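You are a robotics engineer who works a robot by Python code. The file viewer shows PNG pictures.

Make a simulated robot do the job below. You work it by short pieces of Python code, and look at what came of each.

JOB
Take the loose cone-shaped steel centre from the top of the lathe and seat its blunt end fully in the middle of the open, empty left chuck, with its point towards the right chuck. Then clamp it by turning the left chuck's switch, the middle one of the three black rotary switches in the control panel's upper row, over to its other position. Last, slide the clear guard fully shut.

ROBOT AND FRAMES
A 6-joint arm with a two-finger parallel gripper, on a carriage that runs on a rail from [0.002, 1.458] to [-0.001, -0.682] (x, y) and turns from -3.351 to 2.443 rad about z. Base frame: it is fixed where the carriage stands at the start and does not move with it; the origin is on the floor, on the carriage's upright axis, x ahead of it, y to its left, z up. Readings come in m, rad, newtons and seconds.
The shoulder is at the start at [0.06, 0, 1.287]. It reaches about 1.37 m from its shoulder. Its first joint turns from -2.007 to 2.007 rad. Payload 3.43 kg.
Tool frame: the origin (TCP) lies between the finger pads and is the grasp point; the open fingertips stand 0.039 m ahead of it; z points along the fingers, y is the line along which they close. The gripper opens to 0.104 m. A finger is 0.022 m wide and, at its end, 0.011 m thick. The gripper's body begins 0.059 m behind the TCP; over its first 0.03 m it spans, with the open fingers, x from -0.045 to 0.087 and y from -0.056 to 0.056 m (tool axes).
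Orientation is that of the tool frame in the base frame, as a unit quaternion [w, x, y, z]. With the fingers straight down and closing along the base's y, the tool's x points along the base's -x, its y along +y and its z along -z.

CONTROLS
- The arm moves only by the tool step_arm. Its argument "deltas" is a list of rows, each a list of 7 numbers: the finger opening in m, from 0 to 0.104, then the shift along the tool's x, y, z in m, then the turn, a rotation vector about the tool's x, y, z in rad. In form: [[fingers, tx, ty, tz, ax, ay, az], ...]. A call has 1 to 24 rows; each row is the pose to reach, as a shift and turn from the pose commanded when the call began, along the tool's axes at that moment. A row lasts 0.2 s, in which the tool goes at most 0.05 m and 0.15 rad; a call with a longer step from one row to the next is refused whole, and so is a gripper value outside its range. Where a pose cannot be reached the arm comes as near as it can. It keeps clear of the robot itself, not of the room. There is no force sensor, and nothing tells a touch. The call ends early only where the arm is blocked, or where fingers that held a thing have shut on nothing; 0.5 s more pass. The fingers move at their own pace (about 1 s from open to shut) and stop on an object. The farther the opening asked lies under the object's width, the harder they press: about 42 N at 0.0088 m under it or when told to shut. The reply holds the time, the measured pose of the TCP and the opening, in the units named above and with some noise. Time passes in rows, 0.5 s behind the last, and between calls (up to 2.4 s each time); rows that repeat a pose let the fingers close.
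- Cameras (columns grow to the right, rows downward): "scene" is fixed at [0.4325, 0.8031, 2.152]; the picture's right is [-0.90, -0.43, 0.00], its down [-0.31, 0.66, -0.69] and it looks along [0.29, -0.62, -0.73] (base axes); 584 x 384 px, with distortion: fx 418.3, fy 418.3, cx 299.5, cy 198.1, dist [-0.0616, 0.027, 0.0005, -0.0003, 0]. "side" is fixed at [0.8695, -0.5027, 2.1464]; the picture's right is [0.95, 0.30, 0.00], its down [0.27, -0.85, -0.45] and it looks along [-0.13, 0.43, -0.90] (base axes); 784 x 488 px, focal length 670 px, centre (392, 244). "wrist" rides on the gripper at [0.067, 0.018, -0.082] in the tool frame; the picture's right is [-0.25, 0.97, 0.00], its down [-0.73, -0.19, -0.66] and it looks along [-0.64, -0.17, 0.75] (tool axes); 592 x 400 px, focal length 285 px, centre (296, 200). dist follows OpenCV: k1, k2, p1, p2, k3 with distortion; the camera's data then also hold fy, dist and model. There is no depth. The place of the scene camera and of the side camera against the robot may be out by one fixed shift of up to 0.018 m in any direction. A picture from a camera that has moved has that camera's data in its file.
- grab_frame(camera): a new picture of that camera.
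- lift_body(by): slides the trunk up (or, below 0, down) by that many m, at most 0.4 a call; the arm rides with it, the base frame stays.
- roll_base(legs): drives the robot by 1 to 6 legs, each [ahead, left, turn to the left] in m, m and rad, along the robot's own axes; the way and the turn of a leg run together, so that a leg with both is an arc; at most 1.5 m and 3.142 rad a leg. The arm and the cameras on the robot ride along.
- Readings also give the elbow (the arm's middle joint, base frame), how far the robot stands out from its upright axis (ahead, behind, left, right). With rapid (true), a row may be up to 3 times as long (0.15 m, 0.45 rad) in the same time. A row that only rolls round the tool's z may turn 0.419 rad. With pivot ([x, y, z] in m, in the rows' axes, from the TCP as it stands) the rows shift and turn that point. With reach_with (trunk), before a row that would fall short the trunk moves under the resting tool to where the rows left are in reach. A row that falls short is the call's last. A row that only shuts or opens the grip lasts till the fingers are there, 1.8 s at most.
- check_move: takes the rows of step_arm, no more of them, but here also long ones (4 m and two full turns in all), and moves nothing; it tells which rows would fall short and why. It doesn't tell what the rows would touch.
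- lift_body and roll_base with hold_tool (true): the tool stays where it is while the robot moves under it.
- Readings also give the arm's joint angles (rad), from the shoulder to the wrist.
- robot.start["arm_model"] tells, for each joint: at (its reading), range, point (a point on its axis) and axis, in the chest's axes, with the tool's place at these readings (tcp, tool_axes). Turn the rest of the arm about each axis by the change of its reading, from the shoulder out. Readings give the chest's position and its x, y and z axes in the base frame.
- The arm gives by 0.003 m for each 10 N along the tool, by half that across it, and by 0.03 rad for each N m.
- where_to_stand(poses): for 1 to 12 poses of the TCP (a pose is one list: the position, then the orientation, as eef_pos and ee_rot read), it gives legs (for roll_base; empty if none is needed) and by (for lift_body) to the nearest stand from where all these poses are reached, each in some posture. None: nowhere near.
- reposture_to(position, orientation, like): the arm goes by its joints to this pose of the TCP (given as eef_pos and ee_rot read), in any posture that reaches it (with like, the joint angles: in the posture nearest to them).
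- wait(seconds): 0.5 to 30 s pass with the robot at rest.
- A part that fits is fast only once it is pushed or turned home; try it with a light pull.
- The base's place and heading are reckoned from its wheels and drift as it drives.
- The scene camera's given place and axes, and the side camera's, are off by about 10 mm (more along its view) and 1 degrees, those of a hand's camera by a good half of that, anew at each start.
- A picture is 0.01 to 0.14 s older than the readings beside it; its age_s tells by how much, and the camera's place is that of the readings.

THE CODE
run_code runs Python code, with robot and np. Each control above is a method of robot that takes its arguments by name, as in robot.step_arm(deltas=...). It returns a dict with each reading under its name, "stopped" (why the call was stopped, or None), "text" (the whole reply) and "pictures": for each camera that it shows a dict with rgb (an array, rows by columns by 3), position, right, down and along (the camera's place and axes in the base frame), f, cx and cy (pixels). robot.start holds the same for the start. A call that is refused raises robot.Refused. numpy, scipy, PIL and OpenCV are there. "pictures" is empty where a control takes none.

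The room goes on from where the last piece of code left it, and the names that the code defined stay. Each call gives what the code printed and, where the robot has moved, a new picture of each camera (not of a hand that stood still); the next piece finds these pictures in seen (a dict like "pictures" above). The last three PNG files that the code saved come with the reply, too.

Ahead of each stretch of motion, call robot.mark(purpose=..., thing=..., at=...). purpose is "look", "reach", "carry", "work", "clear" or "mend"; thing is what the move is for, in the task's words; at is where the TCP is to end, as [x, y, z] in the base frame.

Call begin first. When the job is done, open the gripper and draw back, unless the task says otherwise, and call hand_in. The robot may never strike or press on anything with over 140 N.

Request:
begin()

```text
The code runs in /workdir/runs/start0.
t: 0.0
eef_pos: [0.6935, -0.1504, 1.5343]
ee_rot: [0.0, -0.001, 1.0, 0.001]
width: 0.1041
joint angles: [0.232, 0.272, 0.0, 1.824, 0.0, 1.045, -0.232]
elbow: [0.2825, -0.053, 1.9397]
trunk travel left (down, up): [-0.902, 0.088]
robot x, y, heading: [-0.0047, 0.0006, 0.001]
stands out: [0.758, 0.303, 1.689, 0.912]
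chest position: [0.0008, -0.0001, 1.2868]
chest axes: [[1.0, 0.0, 0.0], [0.0, 1.0, 0.0], [0.0, 0.0, 1.0]]
at 0 s; pictures: scene, wrist, side
```

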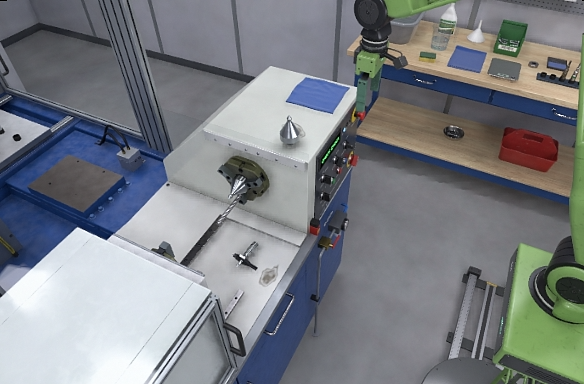

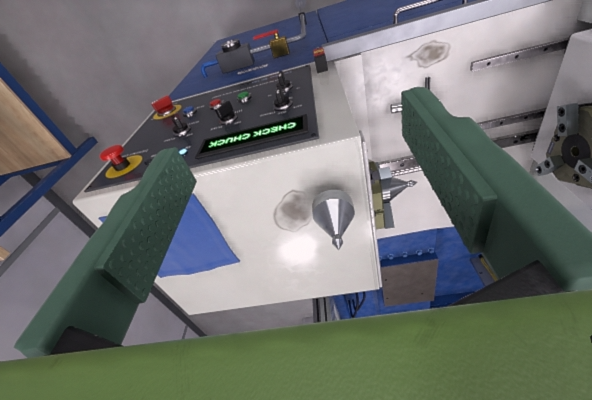

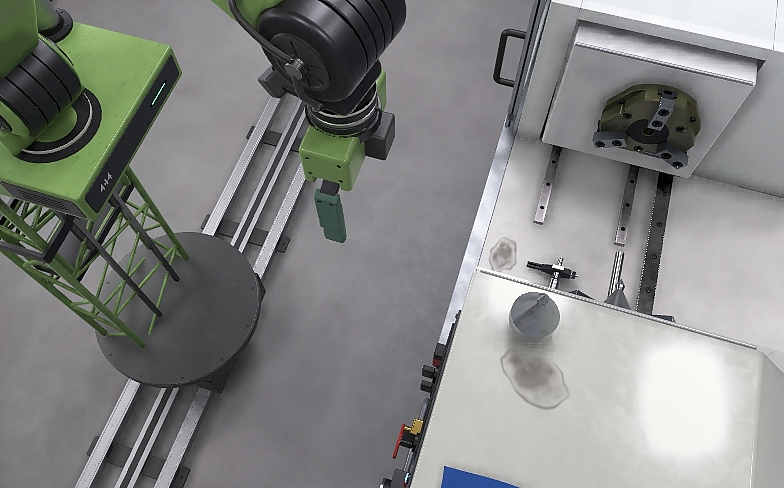

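```python
import cv2, os, json
from PIL import Image
S=robot.start
print(S.keys())
for k,v in S.items():
    if k not in('pictures',): print(k,v)
for c,p in S['pictures'].items():
    print(c,{k:(v if k!='rgb' else v.shape) for k,v in p.items()})
def up(p,name,box=None,s=3):
    im=p['rgb'] if isinstance(p,dict) else p
    if box: im=im[box[1]:box[3],box[0]:box[2]]
    Image.fromarray(cv2.resize(im,None,fx=s,fy=s,interpolation=cv2.INTER_CUBIC)).save(name)
P0=S['pictures']
up(P0['scene'],'a.png',None,3);up(P0['side'],'b.png',None,2);up(P0['wrist'],'c.png',None,3)
```

```text
dict_keys(['stopped', 'text', 't', 'eef_pos', 'ee_rot', 'width', 'joint angles', 'elbow', 'trunk travel left (down, up)', 'robot x, y, heading', 'stands out', 'chest position', 'chest axes', 'pictures', 'arm_model'])
stopped None
text t: 0.0
eef_pos: [0.6935, -0.1504, 1.5343]
ee_rot: [0.0, -0.001, 1.0, 0.001]
width: 0.1041
joint angles: [0.232, 0.272, 0.0, 1.824, 0.0, 1.045, -0.232]
elbow: [0.2825, -0.053, 1.9397]
trunk travel left (down, up): [-0.902, 0.088]
robot x, y, heading: [-0.0047, 0.0006, 0.001]
stands out: [0.758, 0.303, 1.689, 0.912]
chest position: [0.0008, -0.0001, 1.2868]
chest axes: [[1.0, 0.0, 0.0], [0.0, 1.0, 0.0], [0.0, 0.0, 1.0]]
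t 0.0
eef_pos [0.6935, -0.1504, 1.5343]
ee_rot [0.0, -0.001, 1.0, 0.001]
width 0.1041
joint angles [0.232, 0.272, 0.0, 1.824, 0.0, 1.045, -0.232]
elbow [0.2825, -0.053, 1.9397]
trunk travel left (down, up) [-0.902, 0.088]
robot x, y, heading [-0.0047, 0.0006, 0.001]
stands out [0.758, 0.303, 1.689, 0.912]
chest position [0.0008, -0.0001, 1.2868]
chest axes [[1.0, 0.0, 0.0], [0.0, 1.0, 0.0], [0.0, 0.0, 1.0]]
arm_model {'at': [0.2323, 0.27227, 0.0, 1.82422, 0.0, 1.0451, -0.2323], 'range': [[-1.95477, 1.95477], [-0.31416, 2.70526], [0.0, 0.0], [0.03491, 2.56563], [-2.86234, 2.86234], [-2.00713, 2.00713], [-3.00197, 3.00197]], 'point': [[0.06, 0.0, -0.1], [0.06, 0.0, 0.0], [0.1142, -0.0128, 0.1994], [0.2841, -0.053, 0.6521], [0.4306, -0.0877, 0.6184], [0.6939, -0.1499, 0.4614], [0.6939, -0.1499, 0.3914]], 'axis': [[0.0, 0.0, -1.0], [0.2302, 0.9732, 0.0], [0.0, 0.0, 0.0], [0.2302, 0.9732, 0.0], [0.8417, -0.1991, -0.5019], [0.2301, 0.9732, 0.0], [0.0, 0.0, -1.0]], 'slides': [False, False, False, False, False, False, False], 'tcp': [0.6939, -0.1499, 0.2469], 'tool_axes': [[-1.0, -0.0001, 0.0], [-0.0001, 1.0, 0.0], [0.0, 0.0, -1.0]]}
scene {'position': array([0.4325, 0.8031, 2.152 ]), 'right': array([-0.9036, -0.4284,  0.    ]), 'down': array([-0.3114,  0.6568, -0.6868]), 'along': array([ 0.2942, -0.6206, -0.7268]), 'f': 418.3, 'cx': 299.5, 'cy': 198.1, 'fy': 418.3, 'dist': array([-0.0616,  0.027 ,  0.0005, -0.0003,  0.    ]), 'model': 'radial', 'age_s': 0.118, 'rgb': (384, 584, 3)}
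wrist {'position': array([ 0.6256, -0.1324,  1.6154]), 'right': array([ 0.2528,  0.9675, -0.0013]), 'down': array([ 0.7292, -0.1897,  0.6575]), 'along': array([ 0.636 , -0.1672, -0.7534]), 'f': 284.8, 'cx': 296.0, 'cy': 200.0, 'age_s': 0.122, 'rgb': (400, 592, 3)}
side {'position': array([ 0.8695, -0.5027,  2.1464]), 'right': array([0.9544, 0.2984, 0.    ]), 'down': array([ 0.2671, -0.8543, -0.446 ]), 'along': array([-0.1331,  0.4257, -0.895 ]), 'f': 670.4, 'cx': 392.0, 'cy': 244.0, 'age_s': 0.115, 'rgb': (488, 784, 3)}
at 0 s; pictures: a.png, b.png, c.png
```

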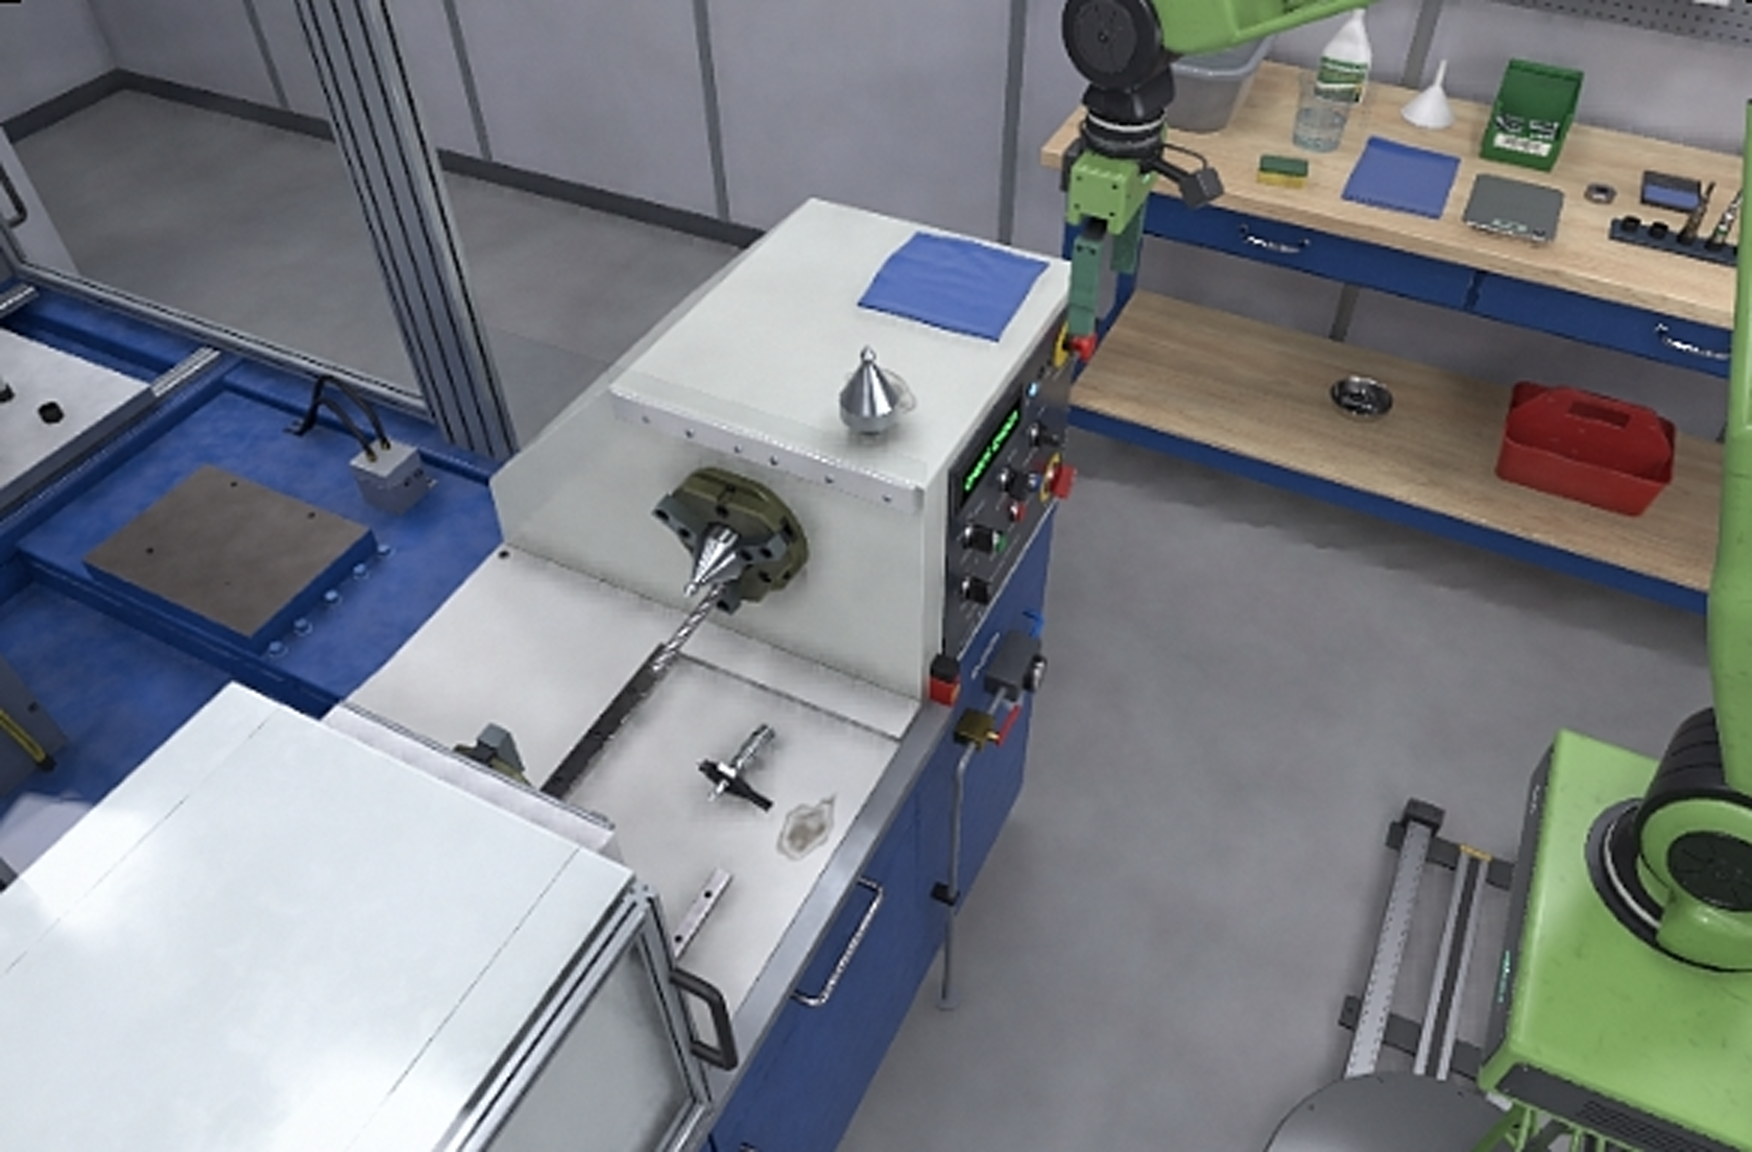

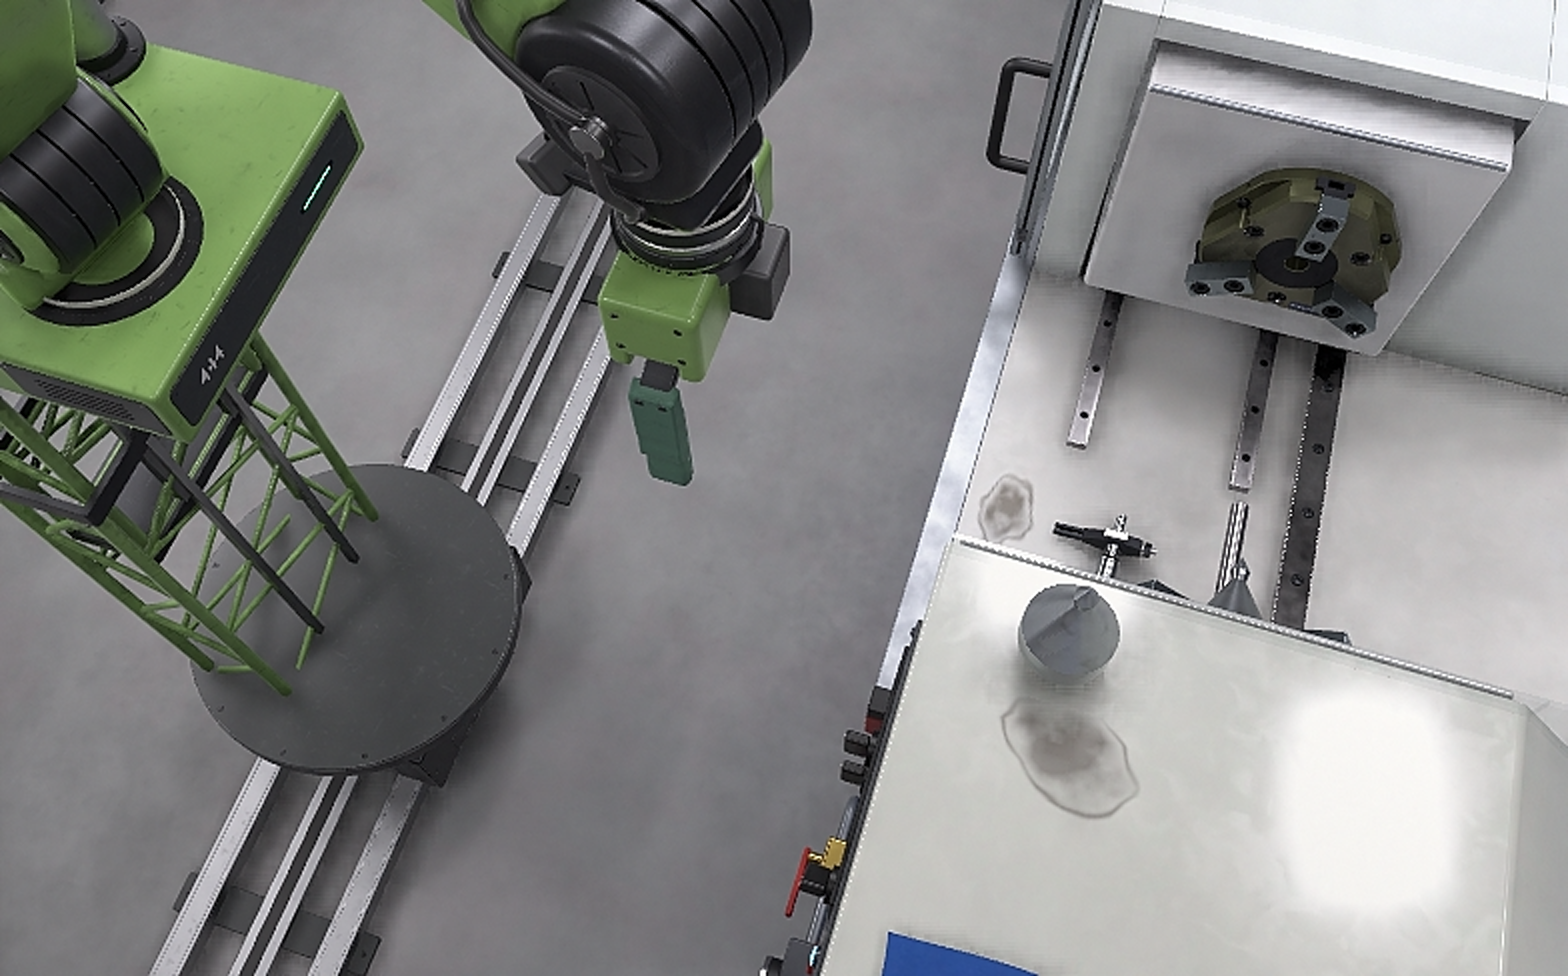

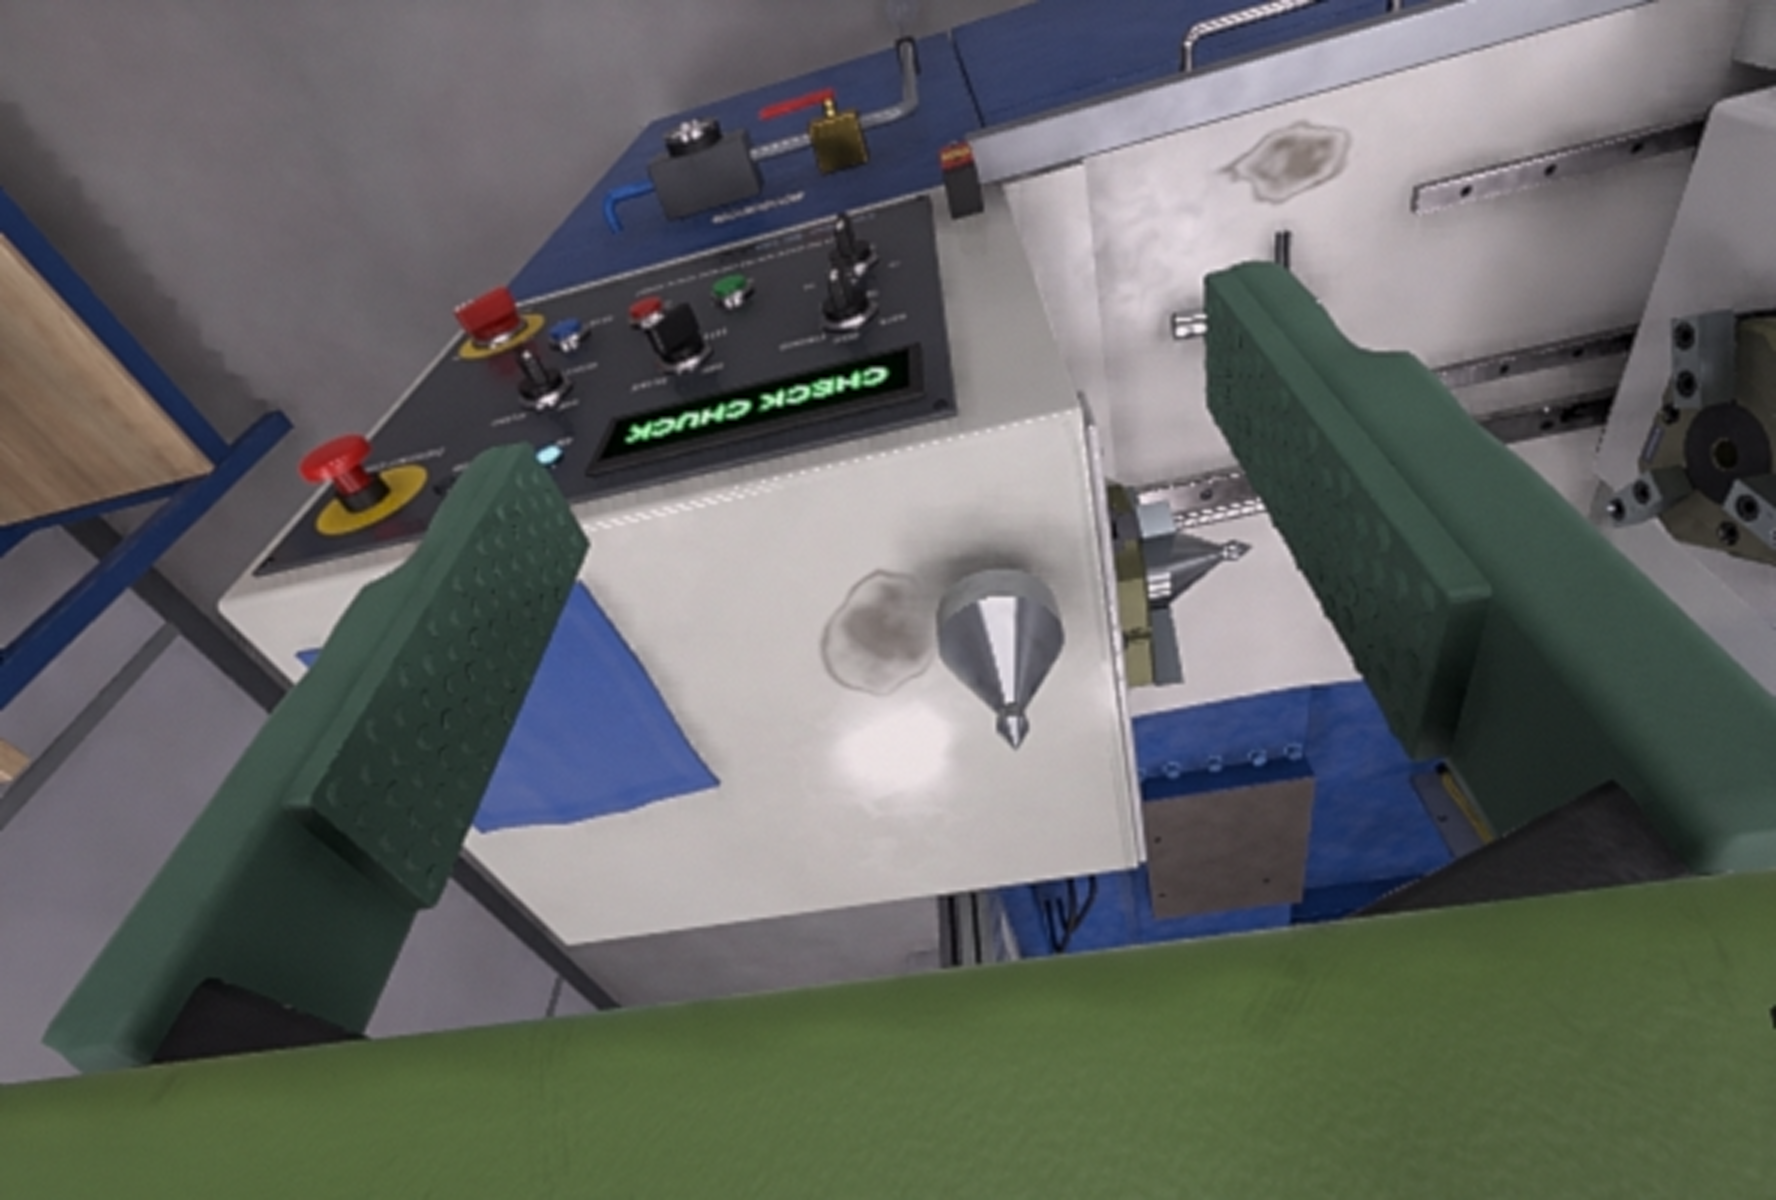

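```python
from scipy.spatial.transform import Rotation as Rot
from scipy.optimize import least_squares
np.set_printoptions(precision=4,suppress=True)
def grab(c,n=4):
    ps=[]
    for i in range(n):
        r=robot.grab_frame(camera=c); ps.append(r['pictures'][c])
    p=dict(ps[-1]); p['rgb']=np.clip(np.mean([q['rgb'].astype(float) for q in ps],0)+.5,0,255).astype(np.uint8)
    for k in('position','right','down','along'): p[k]=np.mean([q[k] for q in ps],0)
    return p,r
A0={}
for c in('scene','side','wrist'): A0[c],r=grab(c,5)
print(r['text'])
def zoom(p,name,box,s=8,grid=10,pts=None,gam=1.0):
    im=p['rgb'][box[1]:box[3],box[0]:box[2]]
    im=(255*(im/255.)**gam).astype(np.uint8)
    im=cv2.resize(im,None,fx=s,fy=s,interpolation=cv2.INTER_CUBIC).copy()
    if grid:
        for x in range((box[0]//grid+1)*grid,box[2],grid):
            X=int((x-box[0]+.5)*s); cv2.line(im,(X,0),(X,8),(255,255,0),1); cv2.putText(im,str(x),(X-12,22),0,.4,(255,255,0),1)
        for y in range((box[1]//grid+1)*grid,box[3],grid):
            Y=int((y-box[1]+.5)*s); cv2.line(im,(0,Y),(8,Y),(255,255,0),1); cv2.putText(im,str(y),(10,Y+4),0,.4,(255,255,0),1)
    if pts is not None:
        for u in pts:
            cv2.circle(im,(int((u[0]-box[0]+.5)*s),int((u[1]-box[1]+.5)*s)),1,(255,0,0),-1)
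    Image.fromarray(im).save(name)
zoom(A0['scene'],'a.png',(205,100,365,240),8)
zoom(A0['side'],'b.png',(580,70,720,180),10,gam=.7)
zoom(A0['wrist'],'c.png',(290,150,430,260),10)
```

```text
taken
at 0 s; pictures: a.png, b.png, c.png
```

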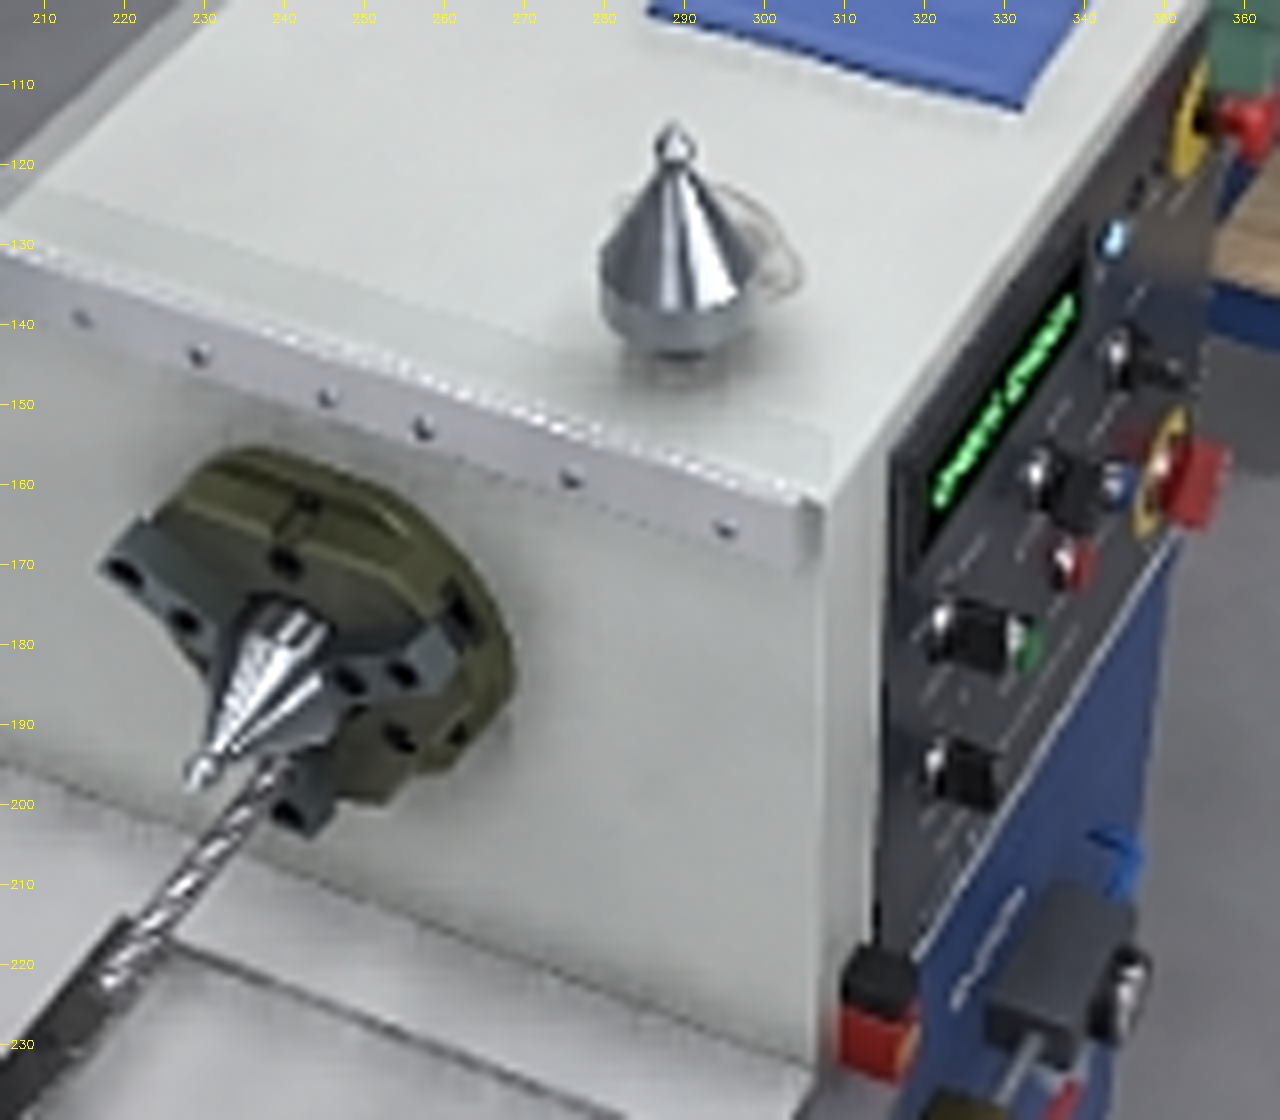

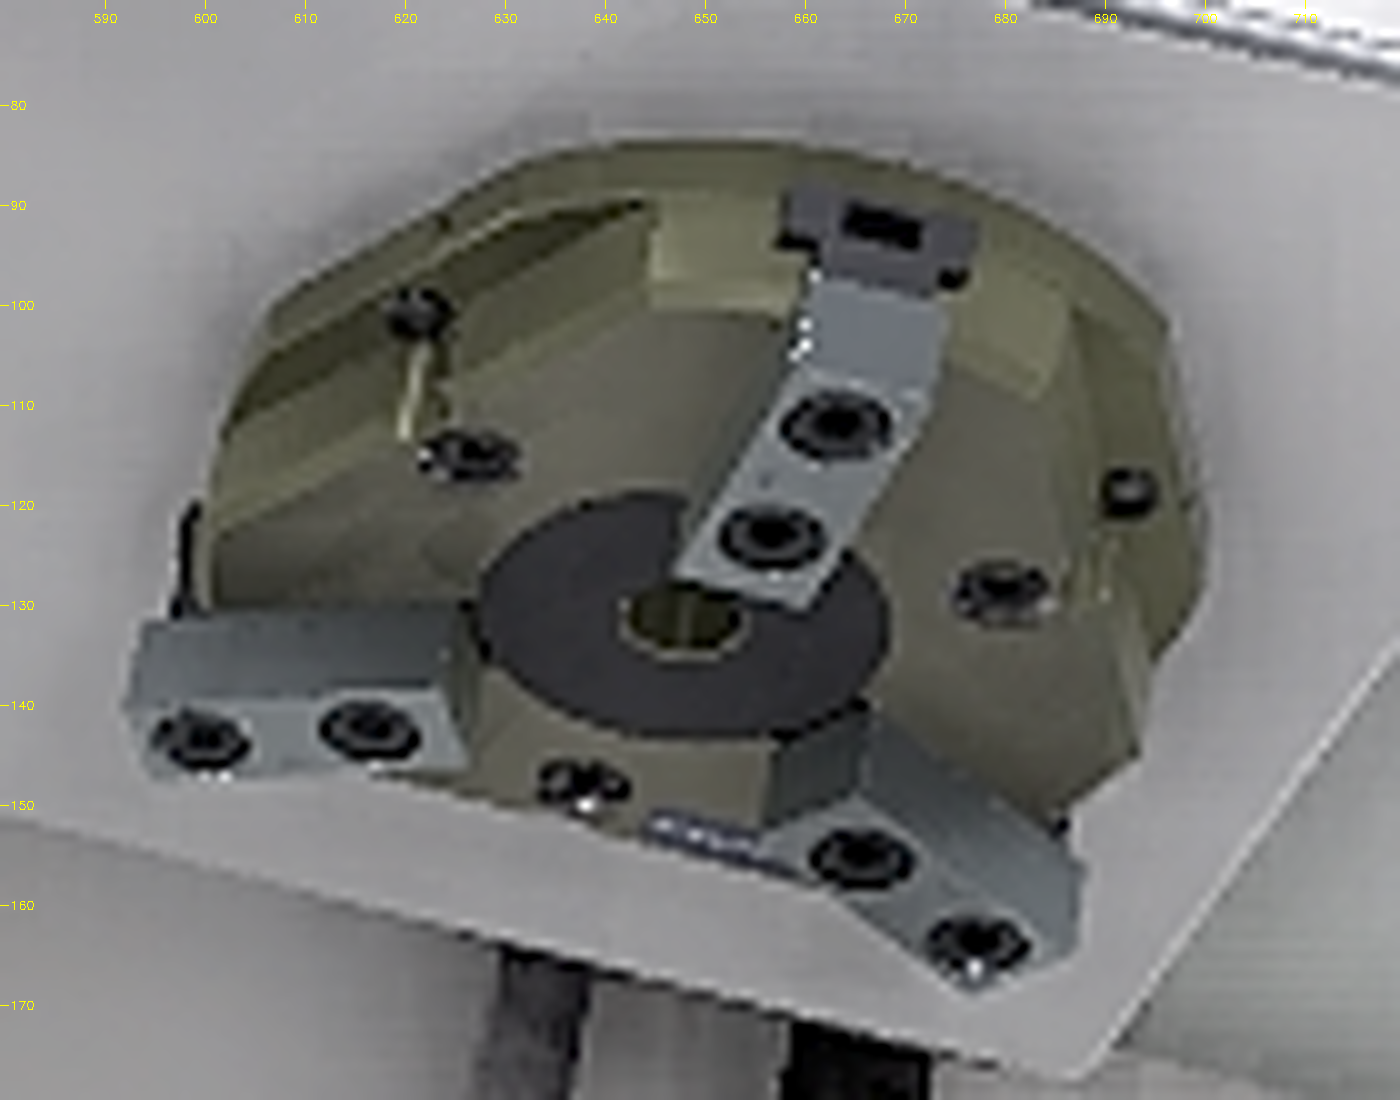

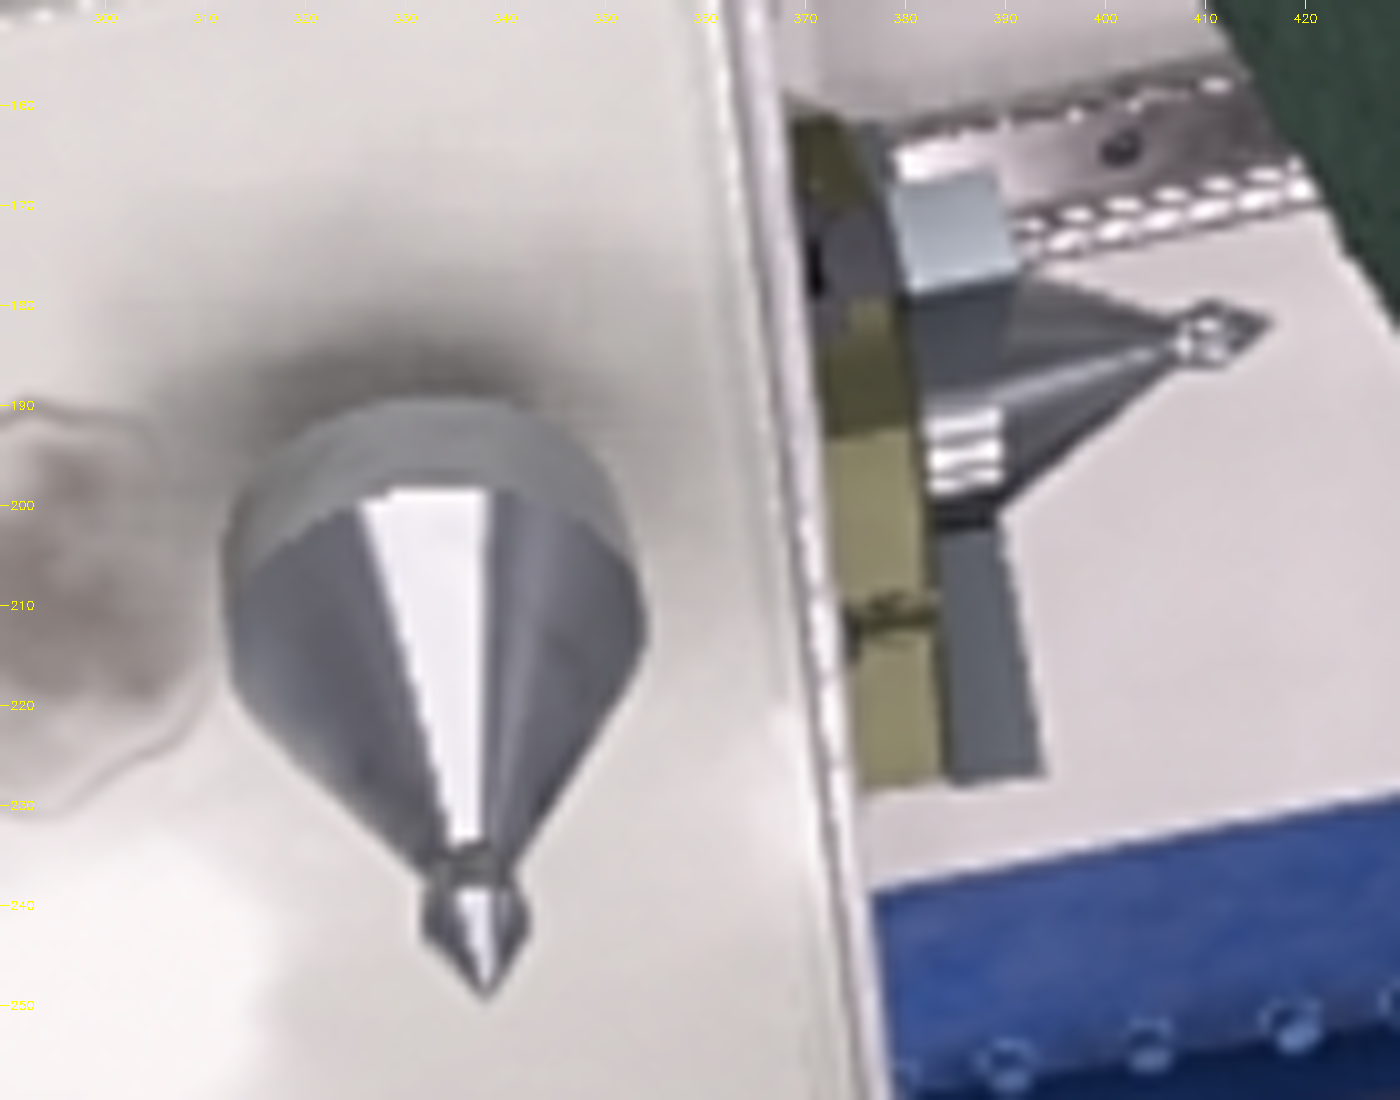

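```python
zoom(A0['scene'],'a.png',(268,108,312,155),22,5)
zoom(A0['side'],'b.png',(495,240,695,365),7)
zoom(A0['wrist'],'c.png',(512,80,592,200),10,gam=.7)
```

```text
at 0 s; pictures: a.png, b.png, c.png
```

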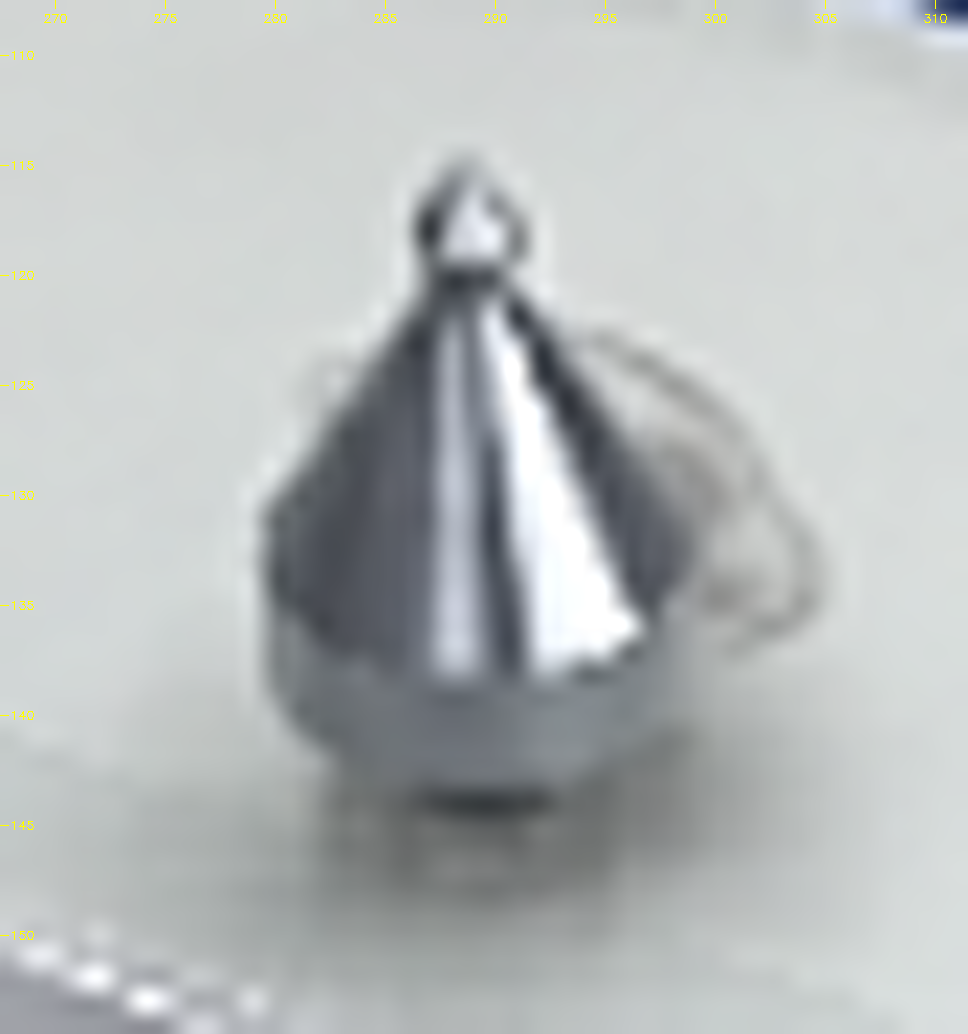

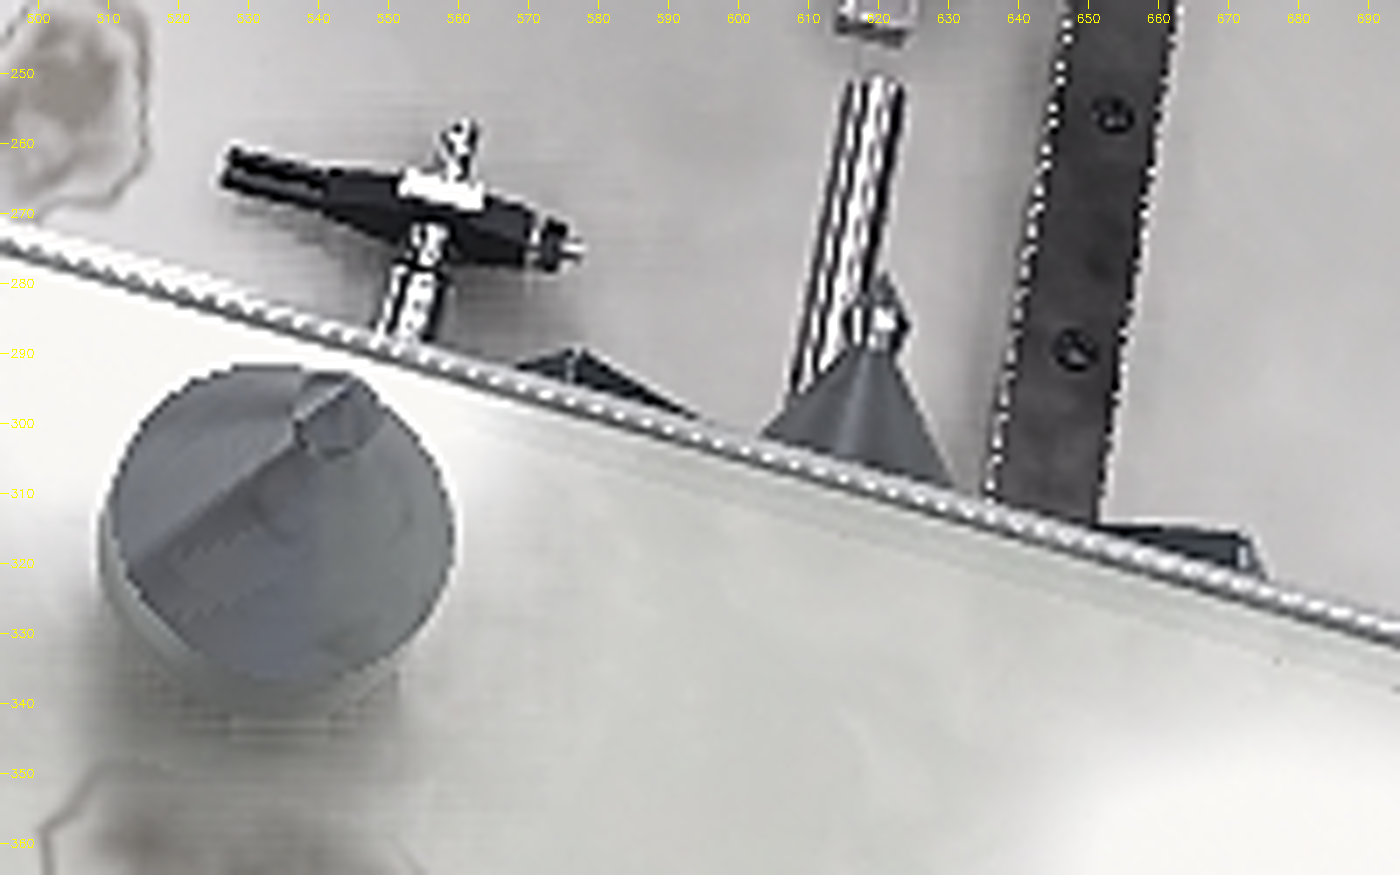

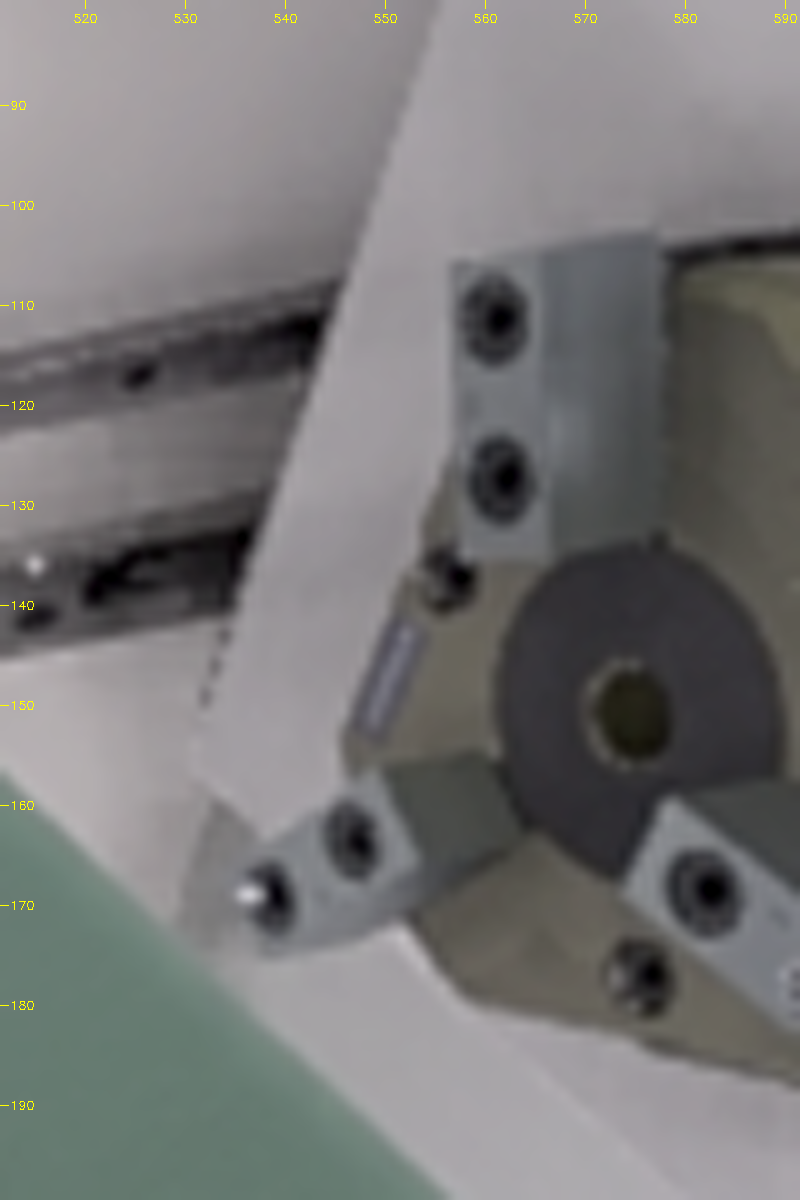

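```python
def camR(p): 
    M=np.array([p['right'],p['down'],p['along']]).T
    u,s,vt=np.linalg.svd(M); return u@vt
def proj(p,X):
    X=np.atleast_2d(X); Y=(X-p['position'])@camR(p); x=Y[:,0]/Y[:,2]; y=Y[:,1]/Y[:,2]
    if 'dist' in p:
        k1,k2,p1,p2,k3=p['dist']; r2=x*x+y*y; d=1+k1*r2+k2*r2*r2
        x,y=x*d+2*p1*x*y+p2*(r2+2*x*x), y*d+p1*(r2+2*y*y)+2*p2*x*y
    return np.c_[p['f']*x+p['cx'],p['f']*y+p['cy']]-0.5
def ray(p,uv):
    uv=np.array(uv,float)+0.5
    if 'dist' in p:
        K=np.array([[p['f'],0,p['cx']],[0,p['f'],p['cy']],[0,0,1]])
        x,y=cv2.undistortPoints(uv.reshape(1,1,2),K,np.array(p['dist'])).ravel()
    else: x,y=(uv-[p['cx'],p['cy']])/p['f']
    d=camR(p)@[x,y,1]; return np.array(p['position']),d/np.linalg.norm(d)
def tri(obs):
    A=np.zeros((3,3));b=np.zeros(3)
    for p,uv in obs:
        o,d=ray(p,uv);M=np.eye(3)-np.outer(d,d);A+=M;b+=M@o
    X=np.linalg.solve(A,b)
    return X,[np.round(proj(p,X)[0]-uv,1) for p,uv in obs]
def hit(p,uv,ax,v):
    o,d=ray(p,uv); return o+d*(v-o[ax])/d[ax]
sc,sd,wr=A0['scene'],A0['side'],A0['wrist']
OBS={'tip':{'scene':(288.6,114.3),'w0':(338.1,249.6),'side':(544.7,294.0)},
'rtip':{'scene':(228.3,198.2),'w0':(416.8,181.7),'side':(621,278)},
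'bore':{'side':(647.9,131.2),'w0':(574.5,150.9)},
'jNo':{'side':(599.6,143.6),'w0':(560.9,111.4)},'jNi':{'side':(616.4,142.6),'w0':(561.6,127.4)},
'jFi':{'side':(665.6,155.4),'w0':(546.6,163.5)},'jFo':{'side':(677.2,164.0),'w0':(538.4,169.3)},
'jTi':{'side':(656.7,123.1),'w0':(582,168.7)}}
CAM={'scene':sc,'side':sd,'w0':wr}
for k,o in OBS.items(): print(k,*tri([(CAM[c],uv) for c,uv in o.items()]))
zoom(sc,'a.png',(140,200,360,384),6)
zoom(sd,'b.png',(460,0,700,270),5)
zoom(wr,'c.png',(300,0,592,160),6)
```

```text
tip [ 0.9384 -0.156   1.3792] [array([-4.4,  1.3]), array([-0.3,  7.7]), array([-15.7,   1.9])]
rtip [1.081  0.0305 1.1142] [array([-4. ,  0.4]), array([0.3, 5.1]), array([-14. ,   2.2])]
bore [1.1185 0.3999 1.0548] [array([-0.5,  2.4]), array([2.9, 0.1])]
jNo [1.0395 0.3805 1.0043] [array([-0.6,  2.6]), array([ 3.2, -0. ])]
jNi [1.0684 0.3775 1.0247] [array([-0.5,  2.5]), array([3. , 0.1])]
jFi [1.1659 0.3726 1.028 ] [array([-0.7,  2.8]), array([3. , 0.3])]
jFo [1.1946 0.3707 1.0128] [array([-0.8,  2.8]), array([2.8, 0.3])]
jTi [1.1179 0.373  1.1164] [array([-0.4,  2.3]), array([2.8, 0.2])]
at 0 s; pictures: a.png, b.png, c.png
```

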